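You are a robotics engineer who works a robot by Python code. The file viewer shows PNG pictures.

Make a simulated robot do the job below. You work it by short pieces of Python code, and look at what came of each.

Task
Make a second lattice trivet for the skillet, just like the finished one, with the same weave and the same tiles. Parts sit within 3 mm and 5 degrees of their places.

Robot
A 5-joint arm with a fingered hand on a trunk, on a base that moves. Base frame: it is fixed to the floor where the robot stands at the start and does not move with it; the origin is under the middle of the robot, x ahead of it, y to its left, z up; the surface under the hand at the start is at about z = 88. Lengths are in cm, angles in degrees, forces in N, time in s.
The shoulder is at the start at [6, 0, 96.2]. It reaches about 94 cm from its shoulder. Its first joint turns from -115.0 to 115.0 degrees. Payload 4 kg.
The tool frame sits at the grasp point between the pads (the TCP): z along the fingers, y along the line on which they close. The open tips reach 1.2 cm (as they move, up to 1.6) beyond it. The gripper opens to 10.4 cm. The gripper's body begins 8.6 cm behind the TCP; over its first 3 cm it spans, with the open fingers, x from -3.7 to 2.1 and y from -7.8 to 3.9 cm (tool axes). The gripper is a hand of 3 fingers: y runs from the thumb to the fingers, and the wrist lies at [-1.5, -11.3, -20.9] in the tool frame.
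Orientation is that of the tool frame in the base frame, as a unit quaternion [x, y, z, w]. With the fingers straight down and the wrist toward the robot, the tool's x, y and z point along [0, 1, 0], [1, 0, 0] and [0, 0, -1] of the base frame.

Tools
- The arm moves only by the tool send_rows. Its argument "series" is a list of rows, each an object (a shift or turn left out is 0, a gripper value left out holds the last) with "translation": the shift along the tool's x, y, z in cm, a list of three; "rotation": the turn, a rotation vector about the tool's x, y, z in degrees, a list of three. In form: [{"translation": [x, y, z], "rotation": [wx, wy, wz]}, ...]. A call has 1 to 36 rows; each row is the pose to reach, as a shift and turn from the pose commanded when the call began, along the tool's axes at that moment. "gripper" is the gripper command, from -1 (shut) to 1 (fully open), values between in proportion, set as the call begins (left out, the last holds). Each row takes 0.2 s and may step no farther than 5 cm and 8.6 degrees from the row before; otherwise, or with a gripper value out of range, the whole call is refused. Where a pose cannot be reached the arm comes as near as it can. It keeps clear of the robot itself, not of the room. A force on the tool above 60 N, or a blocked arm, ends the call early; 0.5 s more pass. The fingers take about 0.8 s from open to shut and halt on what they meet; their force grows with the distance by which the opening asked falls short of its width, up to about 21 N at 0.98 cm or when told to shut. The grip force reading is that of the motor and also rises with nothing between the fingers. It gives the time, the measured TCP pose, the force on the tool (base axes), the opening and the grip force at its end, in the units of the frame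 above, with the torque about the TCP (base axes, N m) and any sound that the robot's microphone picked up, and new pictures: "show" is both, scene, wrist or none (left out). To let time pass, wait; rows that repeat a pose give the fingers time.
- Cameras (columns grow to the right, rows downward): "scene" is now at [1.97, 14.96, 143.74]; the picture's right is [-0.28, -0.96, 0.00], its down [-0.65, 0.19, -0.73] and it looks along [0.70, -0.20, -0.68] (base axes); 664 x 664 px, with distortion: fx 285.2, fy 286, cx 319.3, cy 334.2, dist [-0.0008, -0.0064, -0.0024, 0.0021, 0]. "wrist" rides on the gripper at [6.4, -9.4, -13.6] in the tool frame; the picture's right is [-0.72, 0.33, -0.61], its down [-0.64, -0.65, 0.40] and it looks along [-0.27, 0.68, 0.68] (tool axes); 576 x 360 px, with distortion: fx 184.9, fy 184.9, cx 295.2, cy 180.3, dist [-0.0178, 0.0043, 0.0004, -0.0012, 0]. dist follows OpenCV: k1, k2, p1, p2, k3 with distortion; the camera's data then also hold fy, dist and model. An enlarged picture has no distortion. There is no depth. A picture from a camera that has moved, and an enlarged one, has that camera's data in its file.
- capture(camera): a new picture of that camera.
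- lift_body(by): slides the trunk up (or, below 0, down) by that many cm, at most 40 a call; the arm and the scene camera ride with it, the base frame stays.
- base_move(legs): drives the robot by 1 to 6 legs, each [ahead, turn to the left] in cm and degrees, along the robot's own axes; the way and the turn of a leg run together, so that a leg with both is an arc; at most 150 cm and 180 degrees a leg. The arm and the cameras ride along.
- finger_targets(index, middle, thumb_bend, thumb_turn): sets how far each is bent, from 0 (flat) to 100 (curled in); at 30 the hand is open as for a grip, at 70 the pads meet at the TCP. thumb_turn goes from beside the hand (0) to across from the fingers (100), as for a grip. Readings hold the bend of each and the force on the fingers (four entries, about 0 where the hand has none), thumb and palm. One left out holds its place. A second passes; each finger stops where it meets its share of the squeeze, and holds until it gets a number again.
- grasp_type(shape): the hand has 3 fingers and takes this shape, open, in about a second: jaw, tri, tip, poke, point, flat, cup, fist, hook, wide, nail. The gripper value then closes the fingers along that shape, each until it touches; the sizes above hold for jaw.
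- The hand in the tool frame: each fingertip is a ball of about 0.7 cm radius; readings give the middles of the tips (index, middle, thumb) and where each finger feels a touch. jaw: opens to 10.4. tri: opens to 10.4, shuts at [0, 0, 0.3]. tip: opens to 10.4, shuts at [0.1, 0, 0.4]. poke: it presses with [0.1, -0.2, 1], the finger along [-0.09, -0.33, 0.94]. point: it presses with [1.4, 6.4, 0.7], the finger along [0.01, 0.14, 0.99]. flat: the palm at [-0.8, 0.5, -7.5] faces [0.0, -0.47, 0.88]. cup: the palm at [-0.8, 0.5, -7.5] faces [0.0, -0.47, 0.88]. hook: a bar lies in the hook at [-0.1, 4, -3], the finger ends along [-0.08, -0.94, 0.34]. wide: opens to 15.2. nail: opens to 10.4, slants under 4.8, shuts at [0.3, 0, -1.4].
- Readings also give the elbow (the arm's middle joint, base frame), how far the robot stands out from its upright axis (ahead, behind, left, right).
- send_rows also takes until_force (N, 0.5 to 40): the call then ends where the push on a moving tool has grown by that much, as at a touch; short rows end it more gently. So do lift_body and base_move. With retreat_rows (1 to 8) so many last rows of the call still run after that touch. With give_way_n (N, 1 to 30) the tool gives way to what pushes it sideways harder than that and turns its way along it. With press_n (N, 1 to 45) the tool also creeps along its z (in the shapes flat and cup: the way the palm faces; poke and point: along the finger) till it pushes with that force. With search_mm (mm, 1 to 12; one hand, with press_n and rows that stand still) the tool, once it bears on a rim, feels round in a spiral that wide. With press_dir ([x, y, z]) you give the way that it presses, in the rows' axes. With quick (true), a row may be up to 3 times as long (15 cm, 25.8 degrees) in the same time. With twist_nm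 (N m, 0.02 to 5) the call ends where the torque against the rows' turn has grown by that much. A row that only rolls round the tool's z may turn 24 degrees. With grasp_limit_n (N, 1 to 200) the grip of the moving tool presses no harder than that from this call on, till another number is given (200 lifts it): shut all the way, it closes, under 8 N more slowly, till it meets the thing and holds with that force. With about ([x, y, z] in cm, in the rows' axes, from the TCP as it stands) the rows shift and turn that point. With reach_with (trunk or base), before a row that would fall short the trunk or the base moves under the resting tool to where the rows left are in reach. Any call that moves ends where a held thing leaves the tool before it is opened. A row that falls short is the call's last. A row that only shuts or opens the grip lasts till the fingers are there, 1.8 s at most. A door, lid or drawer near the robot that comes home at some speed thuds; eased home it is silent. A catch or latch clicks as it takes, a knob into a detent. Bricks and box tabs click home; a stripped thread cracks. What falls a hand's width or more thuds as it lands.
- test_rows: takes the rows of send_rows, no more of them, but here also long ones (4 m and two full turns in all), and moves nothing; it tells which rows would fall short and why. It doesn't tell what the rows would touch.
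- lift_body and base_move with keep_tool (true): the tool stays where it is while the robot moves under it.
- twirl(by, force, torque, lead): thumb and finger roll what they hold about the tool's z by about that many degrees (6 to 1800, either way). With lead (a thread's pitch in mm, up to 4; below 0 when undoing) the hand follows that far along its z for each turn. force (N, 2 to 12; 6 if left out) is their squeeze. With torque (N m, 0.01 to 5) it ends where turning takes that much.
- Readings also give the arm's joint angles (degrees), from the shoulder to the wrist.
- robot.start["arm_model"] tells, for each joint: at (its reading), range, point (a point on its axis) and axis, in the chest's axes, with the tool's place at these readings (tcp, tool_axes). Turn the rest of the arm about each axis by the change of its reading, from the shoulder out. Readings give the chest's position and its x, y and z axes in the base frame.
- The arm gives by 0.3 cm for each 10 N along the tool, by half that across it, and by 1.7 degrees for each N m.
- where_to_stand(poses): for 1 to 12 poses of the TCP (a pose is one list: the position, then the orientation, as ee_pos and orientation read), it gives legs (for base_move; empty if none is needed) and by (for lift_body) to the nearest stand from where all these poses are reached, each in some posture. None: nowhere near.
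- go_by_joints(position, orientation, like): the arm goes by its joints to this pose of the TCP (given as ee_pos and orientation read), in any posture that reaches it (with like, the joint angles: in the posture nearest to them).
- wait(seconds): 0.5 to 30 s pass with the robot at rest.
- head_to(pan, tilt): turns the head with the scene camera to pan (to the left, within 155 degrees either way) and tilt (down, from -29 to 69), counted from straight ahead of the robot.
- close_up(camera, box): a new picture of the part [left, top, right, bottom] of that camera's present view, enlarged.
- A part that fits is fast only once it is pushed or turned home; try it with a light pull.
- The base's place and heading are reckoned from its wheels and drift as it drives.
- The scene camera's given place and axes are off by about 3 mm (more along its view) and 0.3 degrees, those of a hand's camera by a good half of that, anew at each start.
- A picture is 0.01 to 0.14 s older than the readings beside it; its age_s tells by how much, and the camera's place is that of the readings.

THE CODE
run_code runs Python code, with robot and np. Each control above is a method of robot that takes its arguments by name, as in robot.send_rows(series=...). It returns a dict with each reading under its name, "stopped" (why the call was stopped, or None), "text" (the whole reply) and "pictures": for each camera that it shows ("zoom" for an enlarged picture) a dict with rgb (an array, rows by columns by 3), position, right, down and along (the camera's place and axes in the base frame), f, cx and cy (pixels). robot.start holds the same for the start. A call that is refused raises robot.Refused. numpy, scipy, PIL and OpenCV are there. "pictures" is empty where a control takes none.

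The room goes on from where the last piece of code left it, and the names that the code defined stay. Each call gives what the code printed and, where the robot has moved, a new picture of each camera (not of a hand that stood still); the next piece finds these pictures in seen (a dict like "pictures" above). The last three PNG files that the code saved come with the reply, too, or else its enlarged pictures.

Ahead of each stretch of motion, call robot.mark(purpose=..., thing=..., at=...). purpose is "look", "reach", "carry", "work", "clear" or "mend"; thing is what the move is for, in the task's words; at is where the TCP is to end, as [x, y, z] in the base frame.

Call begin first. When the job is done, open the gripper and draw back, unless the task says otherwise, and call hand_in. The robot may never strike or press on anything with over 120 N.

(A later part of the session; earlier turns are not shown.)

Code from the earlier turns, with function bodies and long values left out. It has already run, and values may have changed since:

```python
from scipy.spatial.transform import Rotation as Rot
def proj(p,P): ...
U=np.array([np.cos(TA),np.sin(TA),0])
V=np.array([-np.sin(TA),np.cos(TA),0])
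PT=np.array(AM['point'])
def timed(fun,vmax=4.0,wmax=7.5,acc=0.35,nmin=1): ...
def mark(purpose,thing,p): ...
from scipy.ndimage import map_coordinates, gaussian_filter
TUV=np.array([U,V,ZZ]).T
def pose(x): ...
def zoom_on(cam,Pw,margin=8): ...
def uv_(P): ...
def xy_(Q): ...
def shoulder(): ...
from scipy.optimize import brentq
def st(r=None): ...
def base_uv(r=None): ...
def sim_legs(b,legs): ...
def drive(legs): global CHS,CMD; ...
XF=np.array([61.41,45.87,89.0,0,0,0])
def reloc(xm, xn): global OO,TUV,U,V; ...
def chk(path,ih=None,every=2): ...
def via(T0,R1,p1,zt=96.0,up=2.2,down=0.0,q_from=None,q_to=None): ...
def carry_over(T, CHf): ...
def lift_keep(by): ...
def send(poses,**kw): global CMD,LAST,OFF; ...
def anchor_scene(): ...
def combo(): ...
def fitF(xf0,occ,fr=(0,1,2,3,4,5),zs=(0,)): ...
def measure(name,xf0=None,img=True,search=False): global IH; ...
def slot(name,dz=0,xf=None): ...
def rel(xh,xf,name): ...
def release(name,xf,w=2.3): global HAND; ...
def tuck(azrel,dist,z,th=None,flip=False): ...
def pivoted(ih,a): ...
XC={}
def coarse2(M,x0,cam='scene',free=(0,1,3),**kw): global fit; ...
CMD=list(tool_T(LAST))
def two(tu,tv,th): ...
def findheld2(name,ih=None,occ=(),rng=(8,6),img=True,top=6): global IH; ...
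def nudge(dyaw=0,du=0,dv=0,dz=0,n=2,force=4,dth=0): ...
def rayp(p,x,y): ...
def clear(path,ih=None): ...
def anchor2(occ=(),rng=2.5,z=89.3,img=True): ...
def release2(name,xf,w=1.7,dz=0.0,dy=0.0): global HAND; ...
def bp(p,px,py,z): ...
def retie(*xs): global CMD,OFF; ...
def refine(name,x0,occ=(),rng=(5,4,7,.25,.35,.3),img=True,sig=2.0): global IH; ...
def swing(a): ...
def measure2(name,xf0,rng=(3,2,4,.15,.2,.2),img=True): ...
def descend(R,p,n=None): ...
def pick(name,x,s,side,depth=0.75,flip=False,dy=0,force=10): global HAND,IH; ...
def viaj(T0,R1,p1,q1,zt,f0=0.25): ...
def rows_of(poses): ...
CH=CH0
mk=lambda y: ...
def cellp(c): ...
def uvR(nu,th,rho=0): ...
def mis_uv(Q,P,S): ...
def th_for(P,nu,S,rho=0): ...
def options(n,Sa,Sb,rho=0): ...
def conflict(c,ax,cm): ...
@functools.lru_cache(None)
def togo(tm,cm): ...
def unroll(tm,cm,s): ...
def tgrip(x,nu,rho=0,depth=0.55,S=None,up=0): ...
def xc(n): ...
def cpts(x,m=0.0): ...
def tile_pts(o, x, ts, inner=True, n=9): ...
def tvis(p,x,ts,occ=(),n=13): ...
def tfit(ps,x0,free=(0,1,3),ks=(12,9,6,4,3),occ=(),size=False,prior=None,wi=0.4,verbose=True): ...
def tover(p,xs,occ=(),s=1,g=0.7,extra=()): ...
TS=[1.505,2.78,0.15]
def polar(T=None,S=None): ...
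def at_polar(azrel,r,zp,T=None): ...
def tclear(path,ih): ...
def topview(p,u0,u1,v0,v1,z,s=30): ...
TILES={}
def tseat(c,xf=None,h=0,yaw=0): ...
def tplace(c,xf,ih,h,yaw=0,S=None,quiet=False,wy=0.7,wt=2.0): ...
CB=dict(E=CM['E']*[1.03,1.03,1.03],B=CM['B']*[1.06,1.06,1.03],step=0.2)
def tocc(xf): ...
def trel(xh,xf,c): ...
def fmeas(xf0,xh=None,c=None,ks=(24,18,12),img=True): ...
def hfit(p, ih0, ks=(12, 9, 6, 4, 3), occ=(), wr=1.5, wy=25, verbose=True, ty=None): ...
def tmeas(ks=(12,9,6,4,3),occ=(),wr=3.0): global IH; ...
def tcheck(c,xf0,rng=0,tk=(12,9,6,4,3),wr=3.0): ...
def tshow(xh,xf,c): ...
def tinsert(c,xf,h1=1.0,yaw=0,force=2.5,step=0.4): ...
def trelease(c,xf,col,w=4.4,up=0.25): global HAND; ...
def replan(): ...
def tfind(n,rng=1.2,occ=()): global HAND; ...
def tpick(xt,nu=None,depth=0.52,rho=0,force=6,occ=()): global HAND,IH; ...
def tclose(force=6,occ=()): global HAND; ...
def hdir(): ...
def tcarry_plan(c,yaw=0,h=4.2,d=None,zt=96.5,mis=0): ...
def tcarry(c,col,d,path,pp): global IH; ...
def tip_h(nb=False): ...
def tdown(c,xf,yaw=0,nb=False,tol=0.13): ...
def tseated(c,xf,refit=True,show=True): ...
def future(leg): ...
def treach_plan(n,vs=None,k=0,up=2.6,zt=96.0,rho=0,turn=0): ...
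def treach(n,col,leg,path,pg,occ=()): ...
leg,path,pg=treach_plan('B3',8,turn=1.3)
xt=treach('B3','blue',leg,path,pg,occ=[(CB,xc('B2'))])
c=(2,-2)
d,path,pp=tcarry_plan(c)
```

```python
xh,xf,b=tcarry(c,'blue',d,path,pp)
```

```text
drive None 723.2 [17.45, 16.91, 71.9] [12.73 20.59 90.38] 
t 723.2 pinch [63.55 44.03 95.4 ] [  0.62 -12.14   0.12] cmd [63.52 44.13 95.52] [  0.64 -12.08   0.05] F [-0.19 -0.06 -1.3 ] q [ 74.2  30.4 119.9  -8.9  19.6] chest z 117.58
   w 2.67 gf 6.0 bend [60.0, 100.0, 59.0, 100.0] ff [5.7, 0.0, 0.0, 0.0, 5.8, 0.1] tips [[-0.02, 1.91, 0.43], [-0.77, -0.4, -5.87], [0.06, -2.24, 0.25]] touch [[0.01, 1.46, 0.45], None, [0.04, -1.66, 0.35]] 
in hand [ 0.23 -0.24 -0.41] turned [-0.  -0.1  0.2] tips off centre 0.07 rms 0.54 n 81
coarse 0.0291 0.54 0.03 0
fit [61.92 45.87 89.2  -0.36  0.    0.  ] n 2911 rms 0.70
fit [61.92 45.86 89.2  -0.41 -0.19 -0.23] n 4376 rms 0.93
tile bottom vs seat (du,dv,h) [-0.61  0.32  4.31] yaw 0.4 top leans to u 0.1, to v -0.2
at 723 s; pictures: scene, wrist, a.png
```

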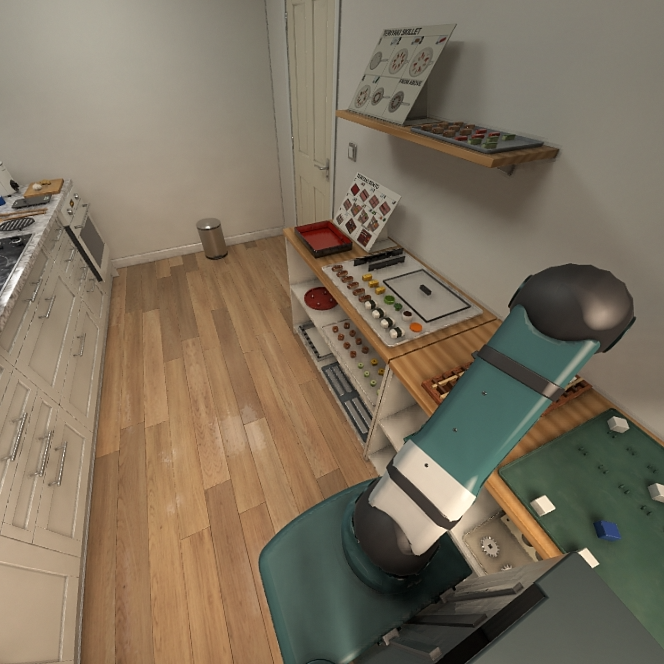

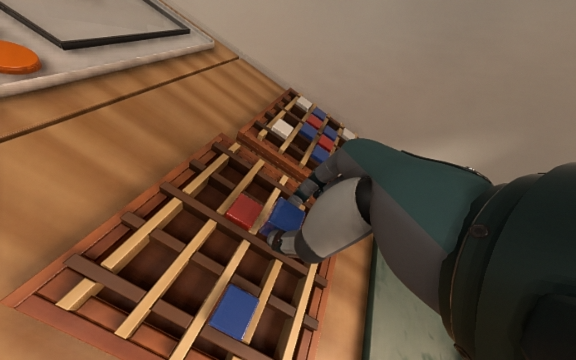

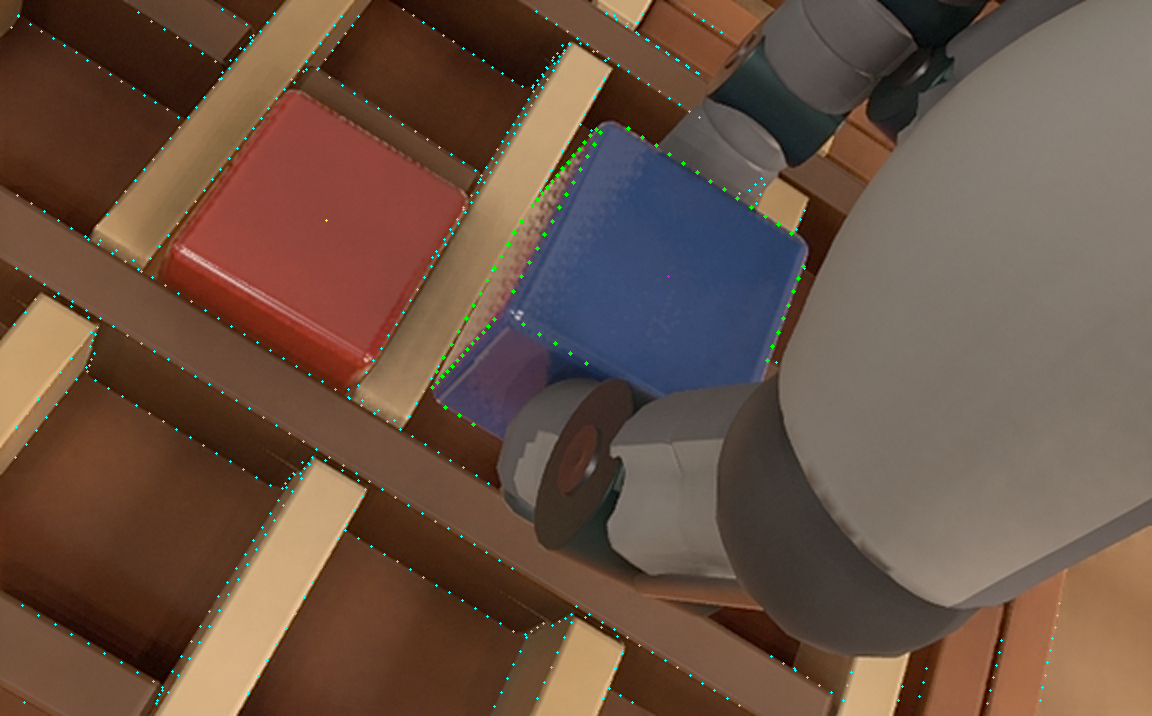

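```python
xh,xf,b,ok=tdown(c,xf); print(ok)
```

```text
misfit -0.29 -> yaw, pitch, roll [0.  0.  0.1] hand [  0.2 -12.   -0. ]
in hand [ 0.22 -0.22 -0.39] turned [ 0.1 -0.2 -0.3] tips off centre 0.06 rms 0.50 n 81
fit [61.93 45.95 89.17 -0.35 -0.17 -0.2 ] n 4135 rms 0.99
tile bottom vs seat (du,dv,h) [ 0.   -0.1   2.31] yaw 0.3 top leans to u 0.0, to v 0.1
tips meet at h 1.03
misfit -0.43 -> yaw, pitch, roll [0.  0.1 0.2] hand [ -0.  -12.3  -0. ]
t 726.0 pinch [64.16 43.75 92.3 ] [  0.21 -12.15   0.17] cmd [64.13 43.88 92.38] [ -0.05 -12.32  -0.02] F [-0.06 -0.13 -0.8 ] q [ 74.6  35.5 118.4 -12.5  19.7] chest z 117.48
   w 2.67 gf 6.1 bend [60.0, 100.0, 59.0, 100.0] ff [5.8, 0.0, 0.0, 0.1, 5.9, 0.1] tips [[-0.02, 1.91, 0.43], [-0.77, -0.4, -5.87], [0.06, -2.24, 0.25]] touch [[0.02, 1.46, 0.42], None, [0.06, -1.58, 0.28]] 
in hand [ 0.23 -0.22 -0.38] turned [-0.3 -0.   0.3] tips off centre 0.05 rms 0.51 n 77
fit [61.95 45.94 89.18 -0.68 -0.22 -0.07] n 4097 rms 1.03
tile bottom vs seat (du,dv,h) [0.01 0.03 1.17] yaw -0.0 top leans to u -0.1, to v -0.1
True
at 726 s; pictures: scene, wrist, a.png
```

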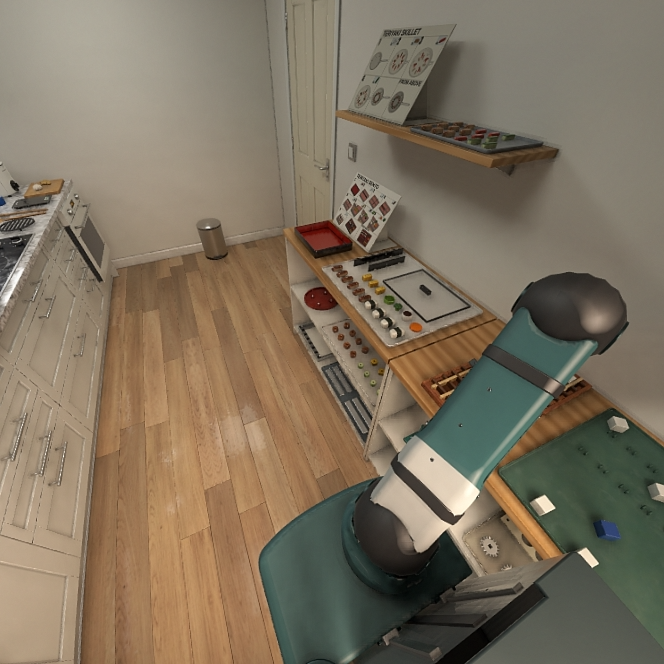

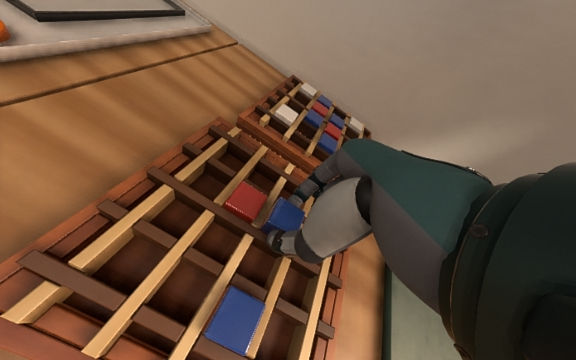

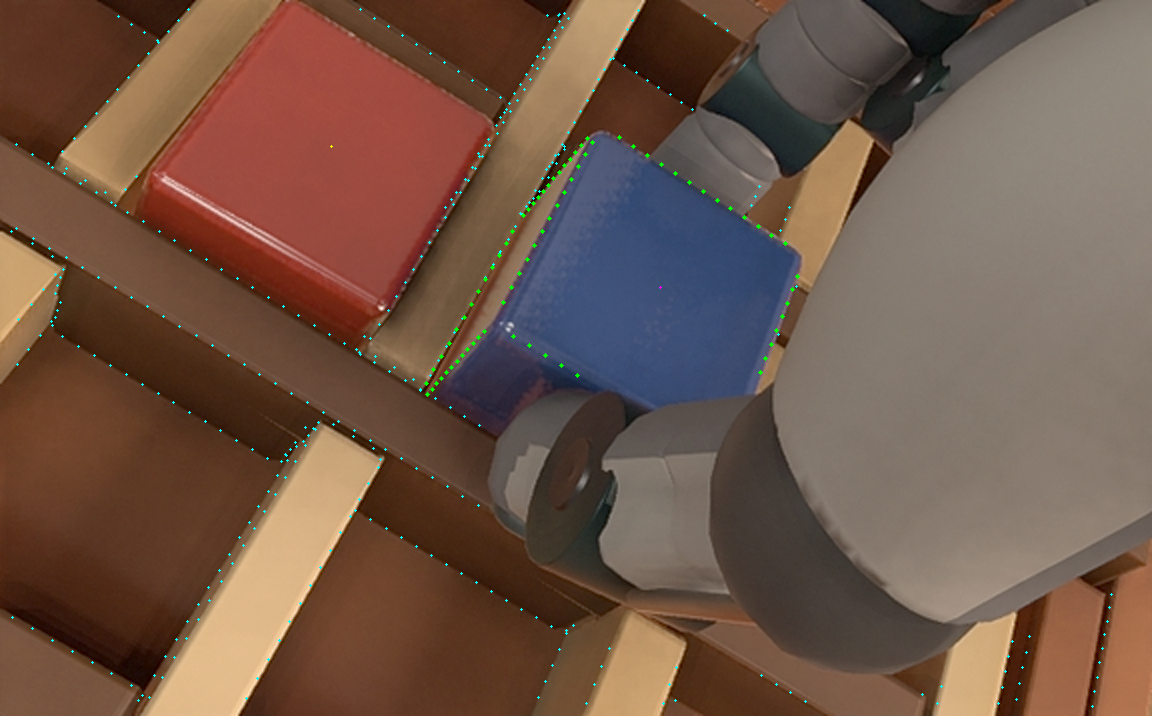

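```python
xf=trelease(c,xf,'blue',w=4.5,up=0.2); TILES[c]='B3'; reloc(xf,XF); XF[2]=xf[2]; print(base_uv(),uv_(shoulder())); replan()
leg,path,pg=treach_plan('B4',None)
S_=uv_(shoulder())[:2]
for vs in(-2,0,2,4): print(vs,[[float(a) if not isinstance(a,tuple) else a for a in o] for o in options('B4',S_,np.array([S_[0],vs]))[:2]])
```

```text
t 726.8 pinch [64.14 43.74 92.5 ] [  0.21 -12.15   0.17] cmd [64.13 43.88 92.58] [ -0.05 -12.32  -0.02] F [ 0.25 -0.44  0.1 ] q [ 74.6  35.1 118.5 -12.1  19.6] chest z 117.48
   w 3.76 gf 0.1 bend [54.0, 99.0, 55.0, 100.0] ff [0.0, 0.1, 0.0, 0.0, 0.0, 0.1] tips [[0.01, 2.65, 0.36], [-0.7, -0.37, -5.57], [0.01, -2.87, 0.35]] touch None 
fit [61.93 46.01 89.1  -0.66 -0.2  -0.05] n 3707 rms 0.98
tfit [63.89 43.91 91.82 -0.23 -0.2  -0.05] n 74 rms 0.58 
tile bottom vs seat (du,dv,h) [-0.01 -0.08 -0.08] yaw 0.4 top leans to u -0.0, to v -0.0
[12.57 19.88 91.05] [ 12.46  25.88 117.49]
B4 (-2, 2) pick at [12. 26.] place at [12.  0.] [20.0, 90.0, 35.9, 6.4, 59.0, 51.0, -18.0, 46.0] 
W3 (6, -6) pick at [12.  0.] place at [12. 10.] [-5.9, 0.0, -20.3, -1.1, 30.0, 48.0, 19.0, 26.0] 
B2 (6, 2) pick at [12. 10.] place at [12. 10.] [-38.4, 0.0, -27.8, 0.4, 34.0, 51.0, -7.0, 31.0] NB
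R2 (-2, -2) pick at [12. 10.] place at [12. 44.] [-3.8, 0.0, 1.4, -0.1, 67.0, 36.0, -6.0, -2.0] NB
W1 (6, 6) pick at [12. 44.] place at [12. 18.] [-46.6, 0.0, -24.4, 0.2, 67.0, 50.0, -18.0, 29.0] 
W2 (-6, 6) pick at [12. 18.] place at [12. 18.] [-44.3, 0.0, -28.4, -3.2, 54.0, 39.0, -12.0, 35.0] 
W4 (-6, -6) pick at [12. 18.] place at [12. 48.] [-6.0, 0.0, 8.3, 0.8, 30.0, 32.0, -17.0, -12.0] 
theta 35.7 drive 0.0 to shoulder [ 12.5  25.9 117.5]
0 [63.6 43.7 93.6] [  1. -12.  -0.] low 92.5(0) [ 75.  34. 119. -12.  20.] e0.00 
3 [69.6 37.6 96. ] [ 5. -4. -4.] low 94.8(1) [ 81.  35. 111.  -7.   6.] e0.00 
6 [76.5 27.  96. ] [11.  9. -6.] low 94.7(1) [ 91.  41. 100.  -4. -13.] e0.00 
9 [80.9 15.2 96. ] [16. 22. -5.] low 94.8(1) [ 99.  47.  89.  -3. -31.] e0.00 
12 [82.7  3.6 95. ] [20. 34. -1.] low 93.9(1) [107.  54.  79.  -2. -47.] e0.00 
14 [82.8  1.5 93.4] [20. 36.  0.] low 92.3(0) [109.  57.  77.  -3. -50.] e0.00 
rows 15 worst ik 0.00
-2 [[4.8, (-6, -2), 20.0, 90.0, 35.8, 58.7, 46.9, -18.0, 47.0], [5.0, (-2, 2), 20.0, 90.0, 35.8, 58.7, 52.5, -18.0, 47.0]]
0 [[6.5, (-6, -2), 20.0, 90.0, 35.8, 58.7, 45.4, -18.0, 46.0], [6.6, (-2, 2), 20.0, 90.0, 35.8, 58.7, 51.1, -18.0, 46.0]]
2 [[8.2, (-2, 2), 20.0, 90.0, 35.8, 58.7, 49.7, -18.0, 44.0], [8.3, (-6, -2), 20.0, 90.0, 35.8, 58.7, 44.0, -18.0, 44.0]]
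4 [[9.9, (-2, 2), 20.0, 90.0, 35.8, 58.7, 48.3, -18.0, 42.0], [10.2, (-6, -2), 20.0, 90.0, 35.8, 58.7, 42.7, -18.0, 42.0]]
at 727 s; pictures: scene, wrist, a.png
```

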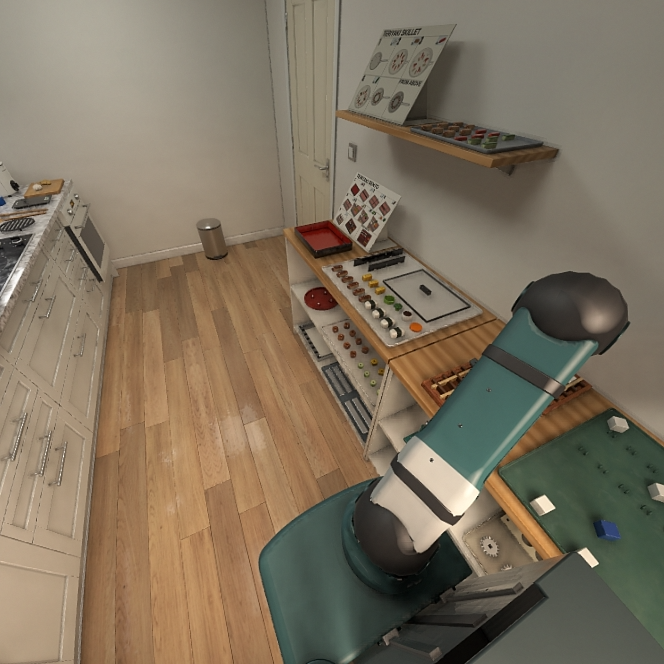

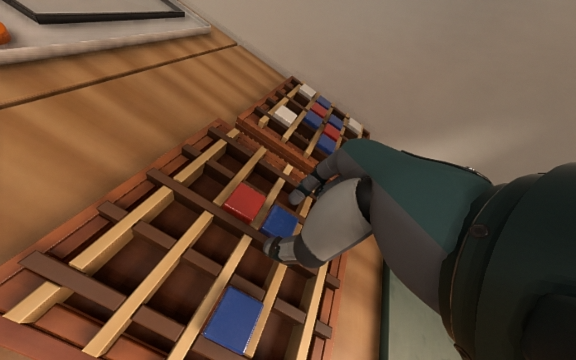

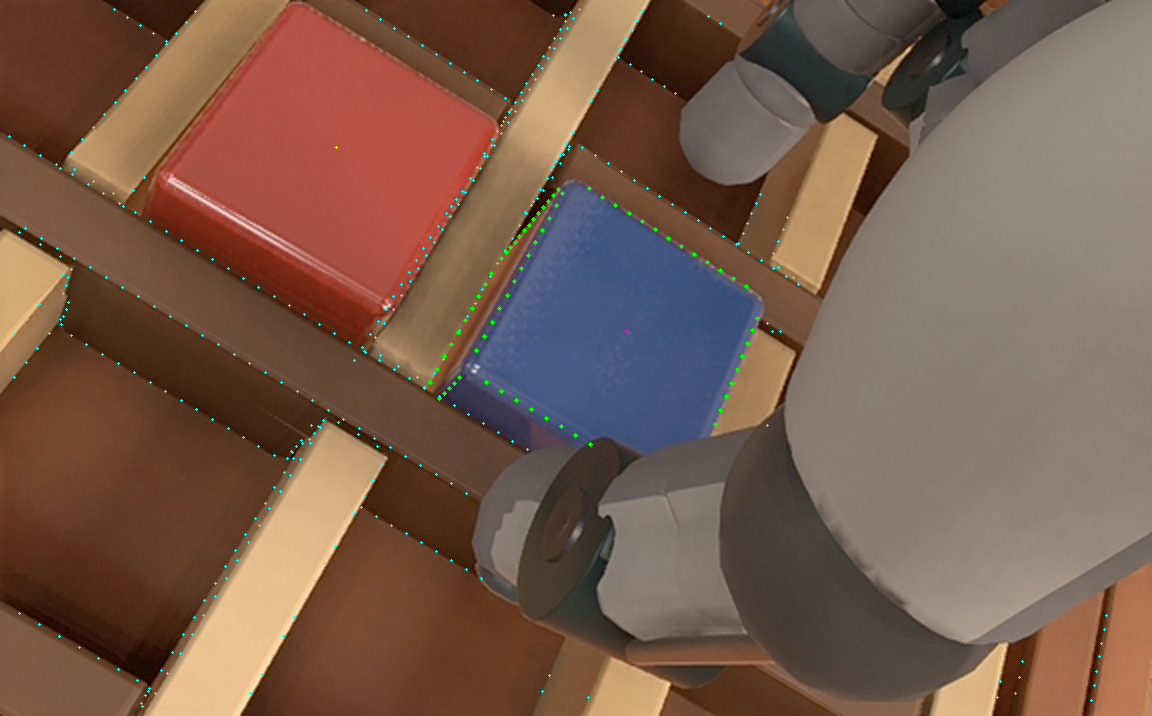

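```python
oc=[(CB,xc('W2'))]
xt=treach('B4','blue',leg,path,pg,occ=oc)
```

```text
t 730.2 pinch [82.76  1.28 93.14] [19.96 35.33 -0.06] cmd [82.86  1.34 93.1 ] [20.01 35.72  0.  ] F [-0.45  0.37 -0.1 ] q [108.7  56.6  76.9  -2.8 -49.8] chest z 117.48
   w 4.33 gf 0.1 bend [52.0, 93.0, 53.0, 100.0] ff [0.0, 0.0, 0.0, 0.0, 0.0, 0.1] tips [[0.06, 2.89, 0.39], [-0.87, -0.35, -4.8], [0.03, -3.06, 0.32]] touch None 
tfit [83.23  1.02 91.13 19.9   0.    0.  ] n 121 rms 0.44 
   score 0.150, off the survey by [ 0.41 -0.28  0.15 -0.11]
at 730 s; pictures: scene, wrist, a.png
```

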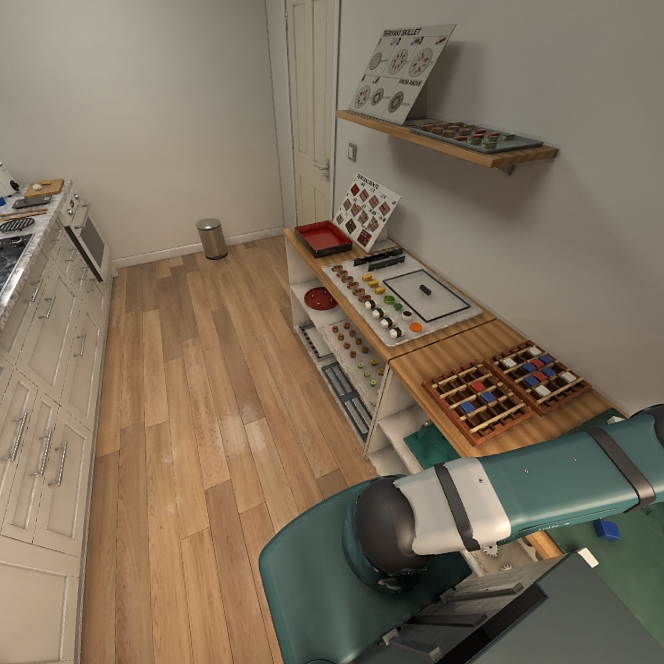

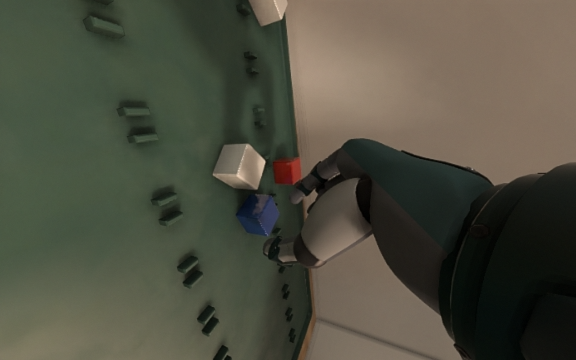

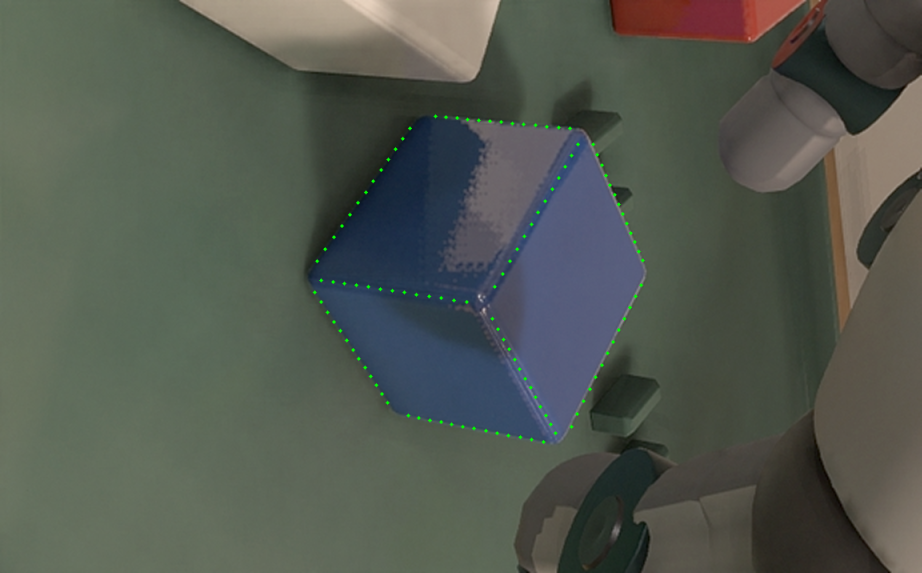

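```python
print(tpick(xt,depth=0.58,occ=oc))
c=(-2,2); d=(-1.0-uv_(shoulder())[1]); d,path,pp=tcarry_plan(c,yaw=90,d=d)
```

```text
theta 35.7
tfit [83.14  1.15 91.23 20.08  0.    0.  ] n 98 rms 0.50 
pinch from the top centre (closing, across, up) [ 0.04 -0.16 -0.69]
t 733.3 pinch [83.27  0.95 90.44] [19.86 35.49  0.25] cmd [83.27  1.05 90.57] [19.9  35.71  0.  ] F [0.03 0.05 0.17] q [108.9  60.6  74.1  -3.9 -49.9] chest z 117.48
   w 2.51 gf 5.8 bend [61.0, 96.0, 58.0, 100.0] ff [5.7, 0.0, 0.0, 0.1, 5.6, 0.0] tips [[-0.1, 1.82, 0.4], [-0.75, -0.33, -5.22], [0.08, -2.28, 0.32]] touch [[-0.03, 1.28, 0.45], None, [0.02, -1.68, 0.28]] 
in hand [-0.27 -0.24 -0.3 ] turned [-0.1  0.5  0. ] tips off centre 0.01 rms 0.48 n 88
[82.99  1.12 91.25 20.13 -0.09  0.5 ]
True
misfit 4.56 -> yaw, pitch, roll [-0.4  2.2 -2.4] hand [89.3 38.6  2.3]
drive -26.9 to shoulder [ 13.   -1.  117.5]
0 [83.2  1.2 91.6] [20. 36.  0.] low 90.6(0) [109.  59.  75.  -4. -50.] e0.00 
2 [84.2  5.2 95.4] [23. 36.  0.] low 94.4(0) [106.  55.  77.  -1. -50.] e0.00 
4 [85.5 14.  96.5] [30. 36.  0.] low 95.4(0) [ 99.  53.  79.  -1. -51.] e0.00 
6 [85.7 22.9 96.5] [38. 36.  1.] low 95.4(0) [ 92.  52.  81.  -2. -51.] e0.00 
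8 [84.7 31.8 96.5] [45. 37.  1.] low 95.4(0) [ 85.  51.  83.  -3. -52.] e0.00 
10 [82.7 40.5 96.5] [53. 37.  1.] low 95.4(0) [ 78.  49.  85.  -5. -52.] e0.00 
12 [79.6 48.9 96.5] [60. 37.  1.] low 95.4(0) [ 71.  48.  88.  -6. -53.] e0.00 
14 [75.4 56.8 96.5] [68. 38.  2.] low 95.4(0) [ 63.  47.  90.  -7. -53.] e0.00 
16 [70.2 64.1 96.5] [75. 38.  2.] low 95.4(0) [ 56.  46.  92.  -8. -54.] e0.00 
18 [64.1 70.6 96.4] [83. 38.  2.] low 95.2(0) [ 48.  45.  95.  -9. -55.] e0.00 
20 [59.4 74.6 95.9] [89. 39.  2.] low 94.8(0) [ 43.  45.  96. -11. -55.] e0.00 
21 [58.8 75.1 95.7] [89. 39.  2.] low 94.5(0) [ 43.  45.  96. -11. -55.] e0.00 
rows 22 worst ik 0.00
[89.3 91.5 93.1 93.9 94.2 94.2 94.2 94.2 94.2 94.2 94.2 94.1 94.1 94.1 94.1 94.1 94.1 94.1 94.  93.8 93.5 93.3]
at 733 s; pictures: scene, wrist, a.png
```

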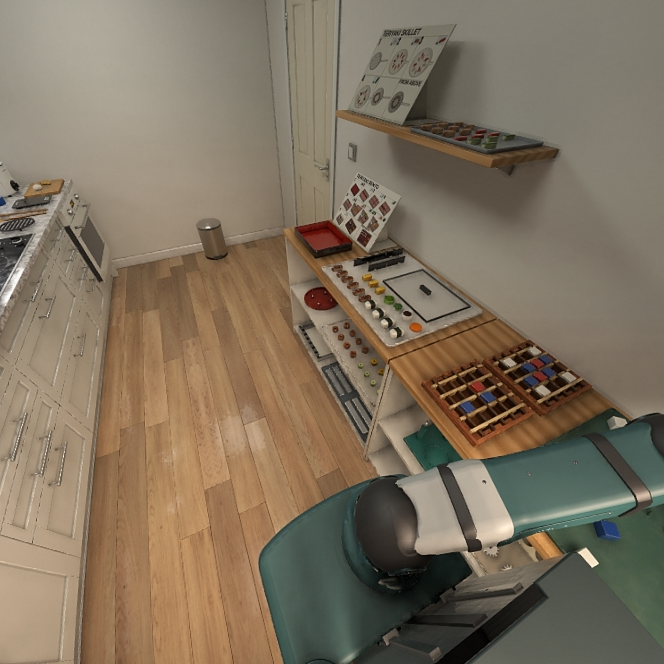

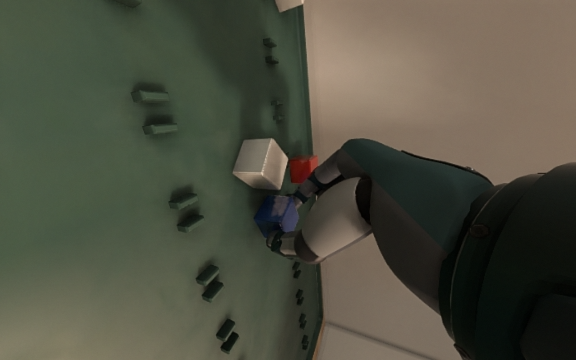

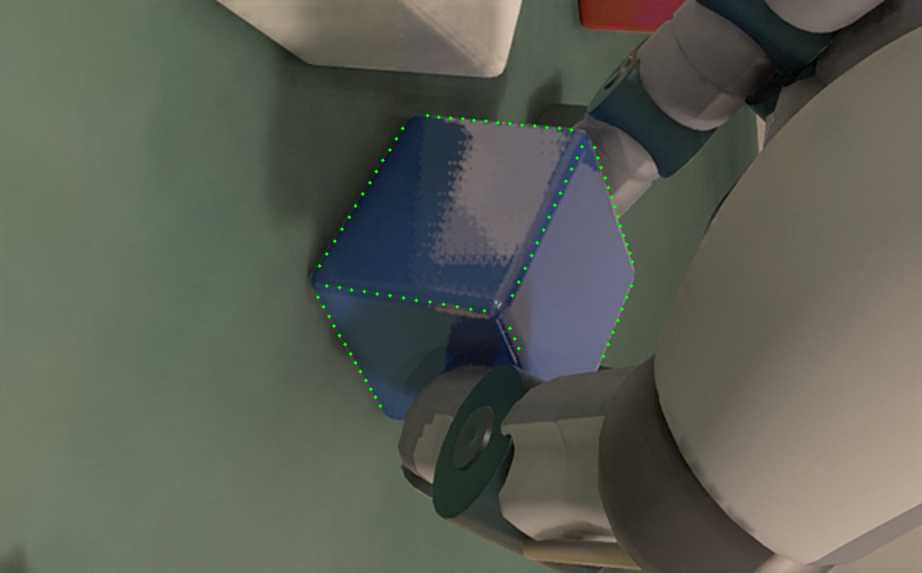

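```python
d,path,pp=tcarry_plan(c,yaw=90,d=d,h=6.6,zt=98.3)
xh,xf,b=tcarry(c,'blue',d,path,pp-[0,0,2.4])
```

```text
misfit 4.56 -> yaw, pitch, roll [-0.4  2.2 -2.4] hand [89.3 38.6  2.3]
drive -26.9 to shoulder [ 13.   -1.  117.5]
0 [83.2  1.2 91.6] [20. 36.  0.] low 90.5(0) [109.  60.  75.  -4. -50.] e0.00 
2 [83.9  4.  96.1] [22. 36.  0.] low 95.1(0) [107.  54.  77.  -0. -50.] e0.00 
4 [85.3 12.3 98.1] [29. 36.  0.] low 97.0(0) [100.  51.  79.   0. -51.] e0.00 
6 [85.8 20.9 98.3] [36. 36.  1.] low 97.2(0) [ 94.  50.  81.  -0. -51.] e0.00 
8 [85.2 29.5 98.3] [43. 37.  1.] low 97.2(0) [ 87.  49.  83.  -1. -52.] e0.00 
10 [83.5 38.  98.3] [50. 37.  1.] low 97.2(0) [ 80.  48.  85.  -2. -52.] e0.00 
12 [80.8 46.2 98.3] [58. 37.  1.] low 97.2(0) [ 73.  47.  87.  -3. -53.] e0.00 
14 [77.1 54.  98.3] [65. 38.  1.] low 97.2(0) [ 66.  46.  89.  -5. -53.] e0.00 
16 [72.5 61.3 98.3] [72. 38.  2.] low 97.2(0) [ 59.  45.  91.  -6. -54.] e0.00 
18 [66.9 67.9 98.3] [80. 38.  2.] low 97.2(0) [ 52.  44.  94.  -7. -54.] e0.00 
20 [61.1 73.3 98.2] [87. 39.  2.] low 97.1(0) [ 45.  43.  96.  -8. -55.] e0.00 
22 [58.8 75.1 98.1] [89. 39.  2.] low 96.9(0) [ 43.  42.  97.  -9. -55.] e0.00 
rows 23 worst ik 0.00
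[89.3 91.4 93.8 95.2 95.8 96.  96.  96.  96.  96.  96.  96.  95.9 95.9 95.9 95.9 95.9 95.9 95.9 95.9 95.8 95.7 95.7]
drive None 740.5 [9.0, -7.44, 71.7] [12.76 -6.61 91.04] 
t 740.5 pinch [59.3  48.6  97.79] [89.2  38.57  2.13] cmd [59.24 48.61 97.8 ] [89.27 38.64  2.23] F [ 0.29 -0.22 -0.8 ] q [ 42.6  42.4  96.5  -8.6 -54.9] chest z 117.5
   w 2.4 gf 6.4 bend [61.0, 100.0, 59.0, 100.0] ff [5.6, 0.0, 0.0, 0.0, 5.6, 0.1] tips [[-0.1, 1.82, 0.4], [-0.8, -0.27, -5.86], [0.08, -2.28, 0.32]] touch [[-0.01, 1.4, 0.48], None, [0.03, -1.71, 0.33]] 
in hand [-0.28 -0.23 -0.25] turned [ 0.2 -0.9 -0.2] tips off centre -0.00 rms 0.54 n 88
coarse 0.0276 -0.14 -0.31 0
fit [61.29 45.66 89.14  0.27  0.    0.  ] n 2936 rms 0.68
fit [61.31 45.67 89.16  0.23 -0.05  0.  ] n 4282 rms 0.80
tile bottom vs seat (du,dv,h) [-0.06  0.63  6.51] yaw -0.7 top leans to u -3.2, to v 2.5
at 740 s; pictures: scene, wrist, a.png
```

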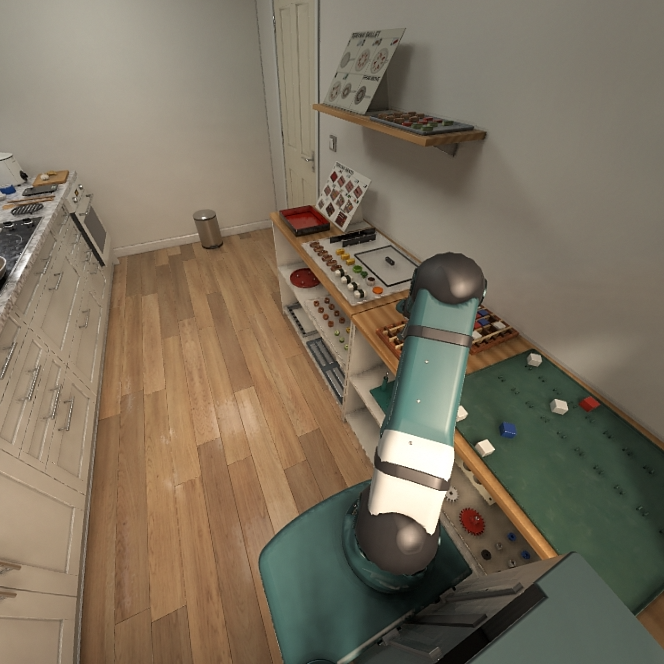

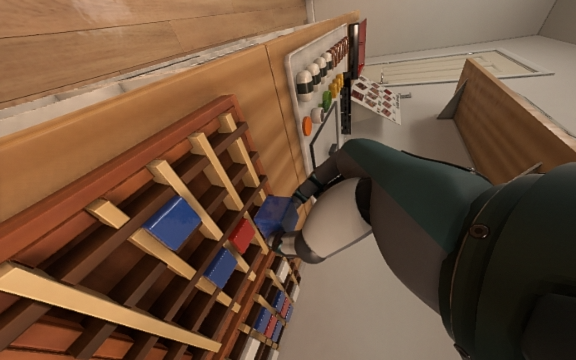

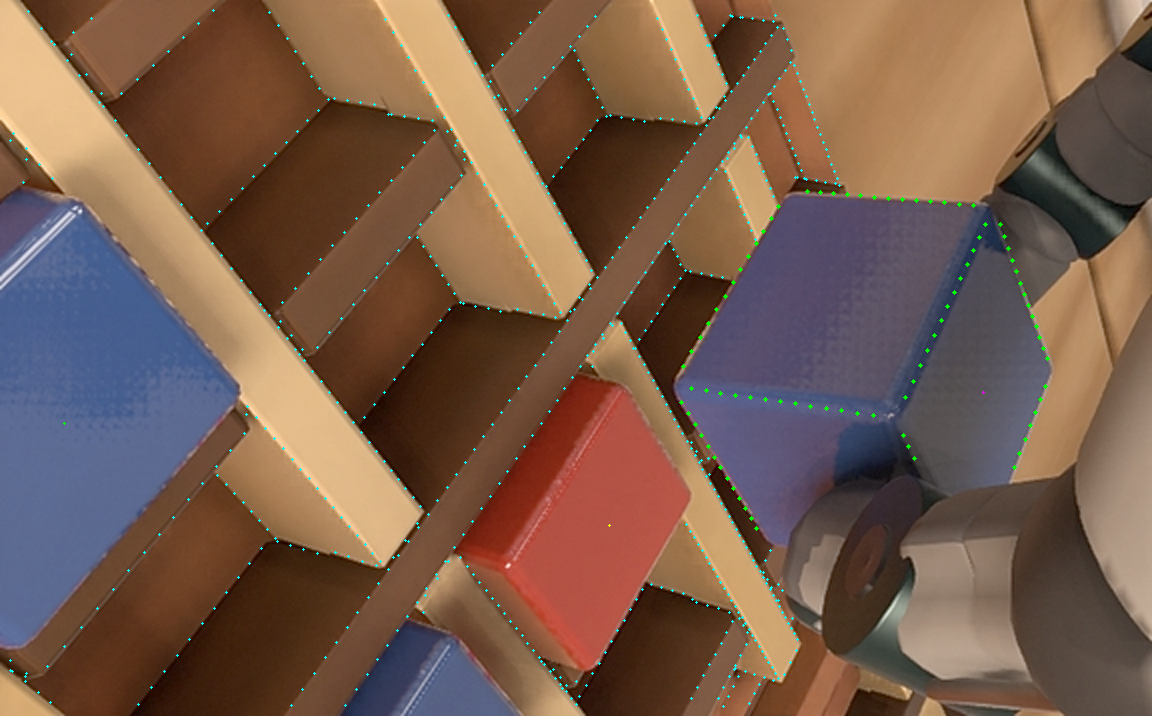

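```python
xh,xf,b,ok=tdown(c,xf,yaw=90); print(ok)
```

```text
misfit 6.37 -> yaw, pitch, roll [-0.6  3.2 -3.3] hand [89.3 38.7  2.9]
in hand [-0.27 -0.26 -0.27] turned [ 0.   0.  -0.2] tips off centre 0.03 rms 0.61 n 87
fit [61.34 45.63 89.29  0.46 -0.22 -0.11] n 3561 rms 0.80
tile bottom vs seat (du,dv,h) [-0.01 -0.02  2.19] yaw -0.7 top leans to u -3.0, to v 3.2
tips meet at h 0.91
misfit 6.37 -> yaw, pitch, roll [-0.6  3.2 -3.3] hand [89.4 38.9  2.9]
t 743.9 pinch [59.34 48.   92.31] [89.73 39.15  2.95] cmd [59.35 47.98 92.45] [89.45 38.93  2.94] F [ 0.39 -0.5  -0.8 ] q [ 43.   48.4  96.3 -14.1 -56. ] chest z 117.53
   w 2.44 gf 5.9 bend [61.0, 100.0, 58.0, 100.0] ff [5.0, 0.1, 0.0, 0.0, 5.1, 0.1] tips [[-0.1, 1.82, 0.4], [-0.8, -0.27, -5.86], [0.08, -2.28, 0.32]] touch [[-0.01, 1.26, 0.39], None, [-0.07, -1.61, 0.34]] 
in hand [-0.23 -0.27 -0.33] turned [-0.4 -1.2 -1.7] tips off centre 0.05 rms 0.68 n 55
fit [61.32 45.65 89.19  0.14 -0.01  0.13] n 2850 rms 0.84
tile bottom vs seat (du,dv,h) [ 0.02 -0.09  1.18] yaw 1.3 top leans to u -4.7, to v 4.2
True
at 744 s; pictures: scene, wrist, a.png
```

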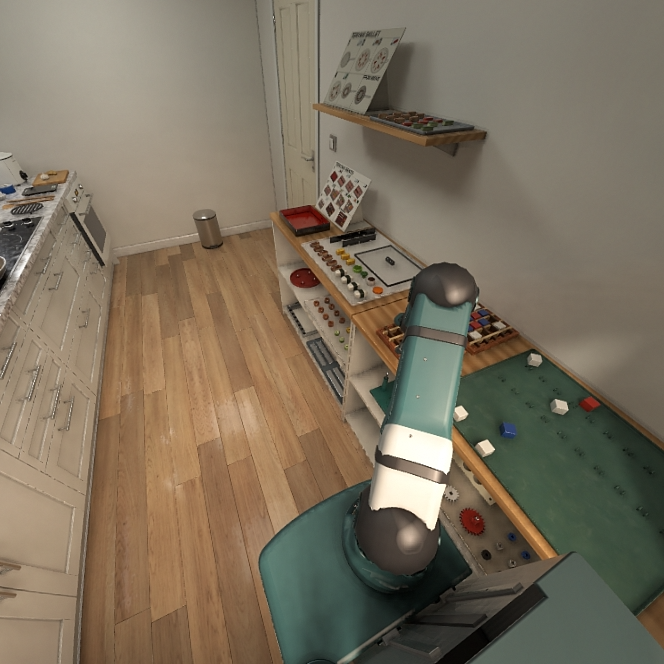

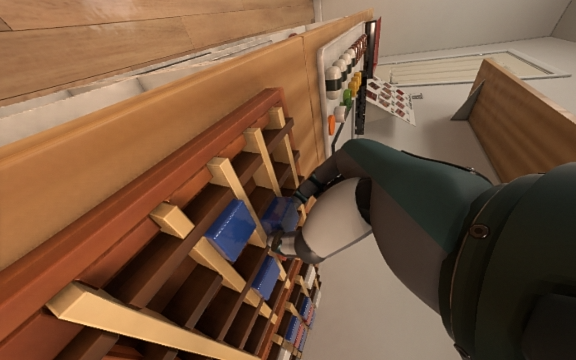

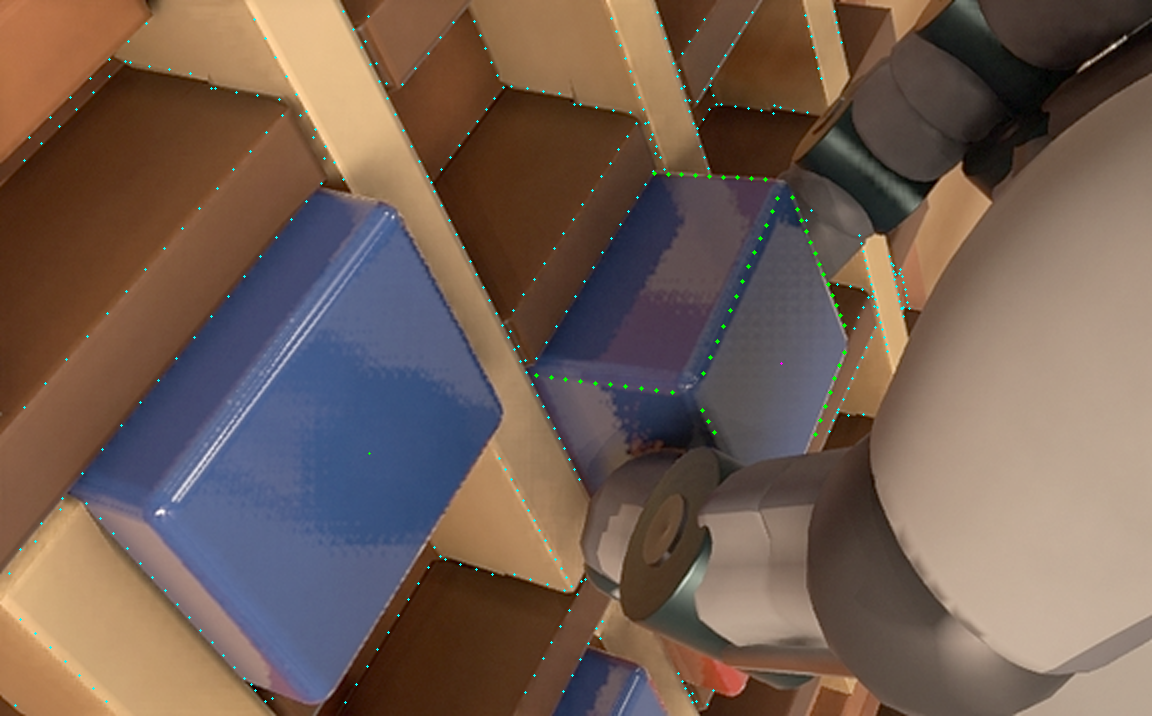

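```python
xf=trelease(c,xf,'blue',w=4.5,up=0.15); TILES[c]='B4'; reloc(xf,XF); XF[2]=xf[2]; print(base_uv(),uv_(shoulder())); replan()
leg,path,pg=treach_plan('W3',None)
```

```text
t 744.8 pinch [59.31 47.93 92.63] [89.58 39.05  3.04] cmd [59.35 47.98 92.6 ] [89.45 38.93  2.94] F [ 0.52 -0.88  0.1 ] q [ 43.   48.2  96.4 -14.  -56. ] chest z 117.53
   w 4.22 gf 0.0 bend [51.0, 98.0, 55.0, 100.0] ff [0.0, 0.0, 0.1, 0.0, 0.0, 0.1] tips [[-0.01, 2.98, 0.54], [-0.8, -0.25, -5.32], [-0.09, -3.23, 0.32]] touch None 
fit [61.34 45.67 89.17  0.13  0.01  0.14] n 3656 rms 0.85
tfit [59.33 47.54 91.96 -0.84  0.01  0.14] n 61 rms 0.78 
tile bottom vs seat (du,dv,h) [ 0.   -0.13  0.01] yaw -1.0 top leans to u -0.0, to v -0.0
[12.69 -6.31 90.91] [ 12.59  -0.31 117.54]
W3 (6, -6) pick at [12.  0.] place at [12. 10.] [-5.9, 0.0, -20.3, -1.1, 30.0, 48.0, 19.0, 26.0] 
B2 (6, 2) pick at [12. 10.] place at [12. 10.] [-38.4, 0.0, -27.8, 0.4, 34.0, 51.0, -7.0, 31.0] NB
R2 (-2, -2) pick at [12. 10.] place at [12. 44.] [-3.8, 0.0, 1.4, -0.1, 67.0, 36.0, -6.0, -2.0] NB
W1 (6, 6) pick at [12. 44.] place at [12. 18.] [-46.6, 0.0, -24.4, 0.2, 67.0, 50.0, -18.0, 29.0] 
W2 (-6, 6) pick at [12. 18.] place at [12. 18.] [-44.3, 0.0, -28.4, -3.2, 54.0, 39.0, -12.0, 35.0] 
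W4 (-6, -6) pick at [12. 18.] place at [12. 48.] [-6.0, 0.0, 8.3, 0.8, 30.0, 32.0, -17.0, -12.0] 
theta -20.7 drive 0.0 to shoulder [ 12.6  -0.3 117.5]
0 [59.2 48.2 93.6] [89. 39.  3.] low 92.4(0) [ 43.  47.  96. -13. -56.] e0.00 
3 [59.7 42.9 96. ] [77. 30. -2.] low 94.9(1) [ 47.  41. 103. -12. -43.] e0.00 
6 [59.4 35.8 96. ] [57. 18. -7.] low 94.7(1) [ 53.  35. 113. -15. -25.] e0.00 
9 [58.2 29.3 96. ] [37.  5. -8.] low 94.6(1) [ 59.  31. 122. -17.  -6.] e0.00 
12 [56.3 23.3 96. ] [17. -8. -6.] low 94.7(1) [ 65.  26. 131. -20.  12.] e0.00 
15 [53.9 18.2 95. ] [ -2. -19.  -1.] low 93.9(1) [ 71.  24. 139. -25.  29.] e0.00 
17 [53.3 17.2 93.4] [ -6. -21.  -0.] low 92.3(0) [ 72.  27. 140. -29.  32.] e0.00 
rows 18 worst ik 0.00
at 745 s; pictures: scene, wrist, a.png
```

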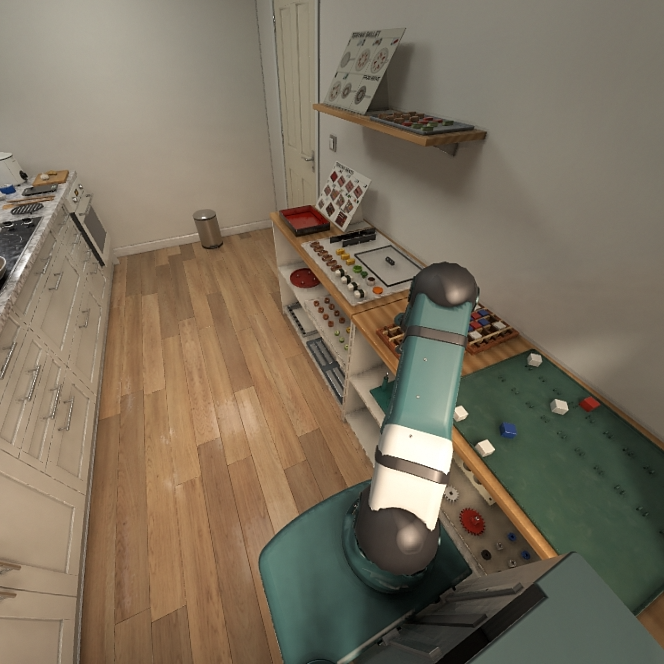

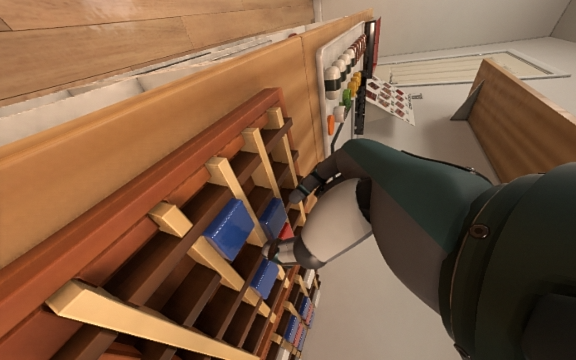

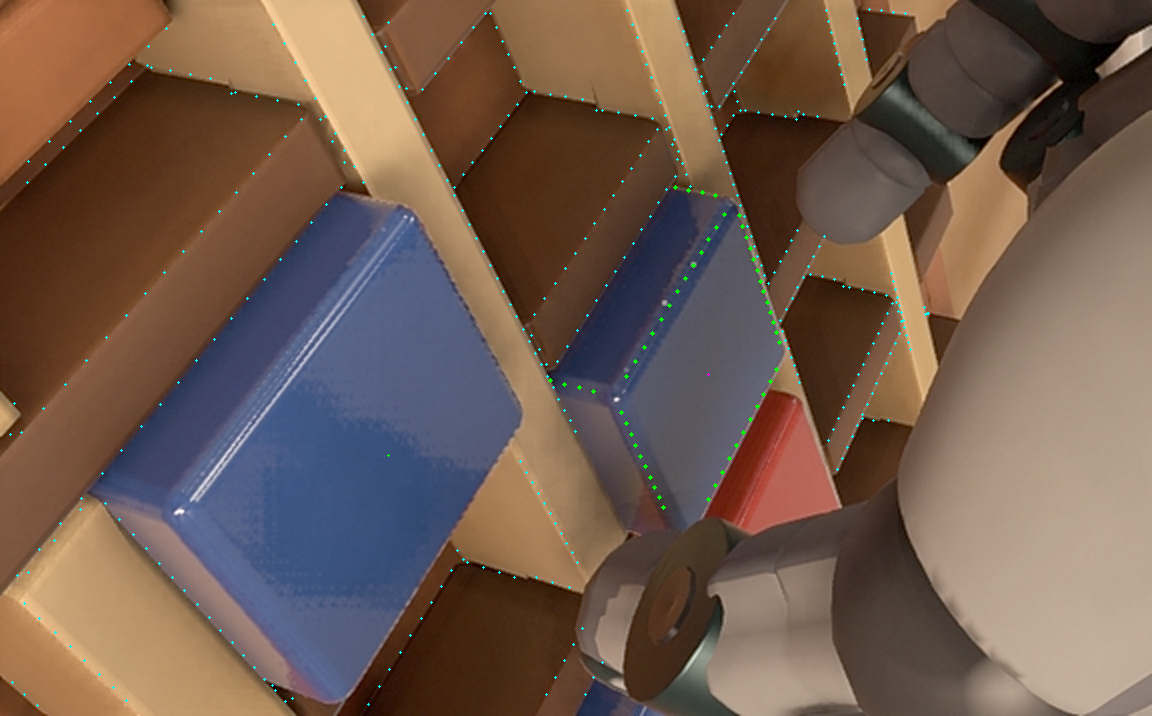

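```python
xt=treach('W3','white',leg,path,pg)
```

```text
t 748.8 pinch [53.37 17.3  93.11] [ -5.91 -20.59  -0.26] cmd [53.34 17.35 93.11] [ -5.87 -20.65  -0.  ] F [0.31 0.64 0.3 ] q [ 71.8  26.6 140.4 -28.8  31.8] chest z 117.53
   w 4.4 gf 0.0 bend [51.0, 93.0, 53.0, 100.0] ff [0.1, 0.1, 0.0, 0.1, 0.1, 0.0] tips [[-0.04, 2.97, 0.38], [-0.87, -0.35, -4.72], [0.02, -3.06, 0.27]] touch None 
tfit [53.1  17.47 91.12 -5.56  0.    0.  ] n 56 rms 0.37 
   score 0.400, off the survey by [-0.2   0.1   0.14  0.31]
at 749 s; pictures: scene, wrist, a.png
```

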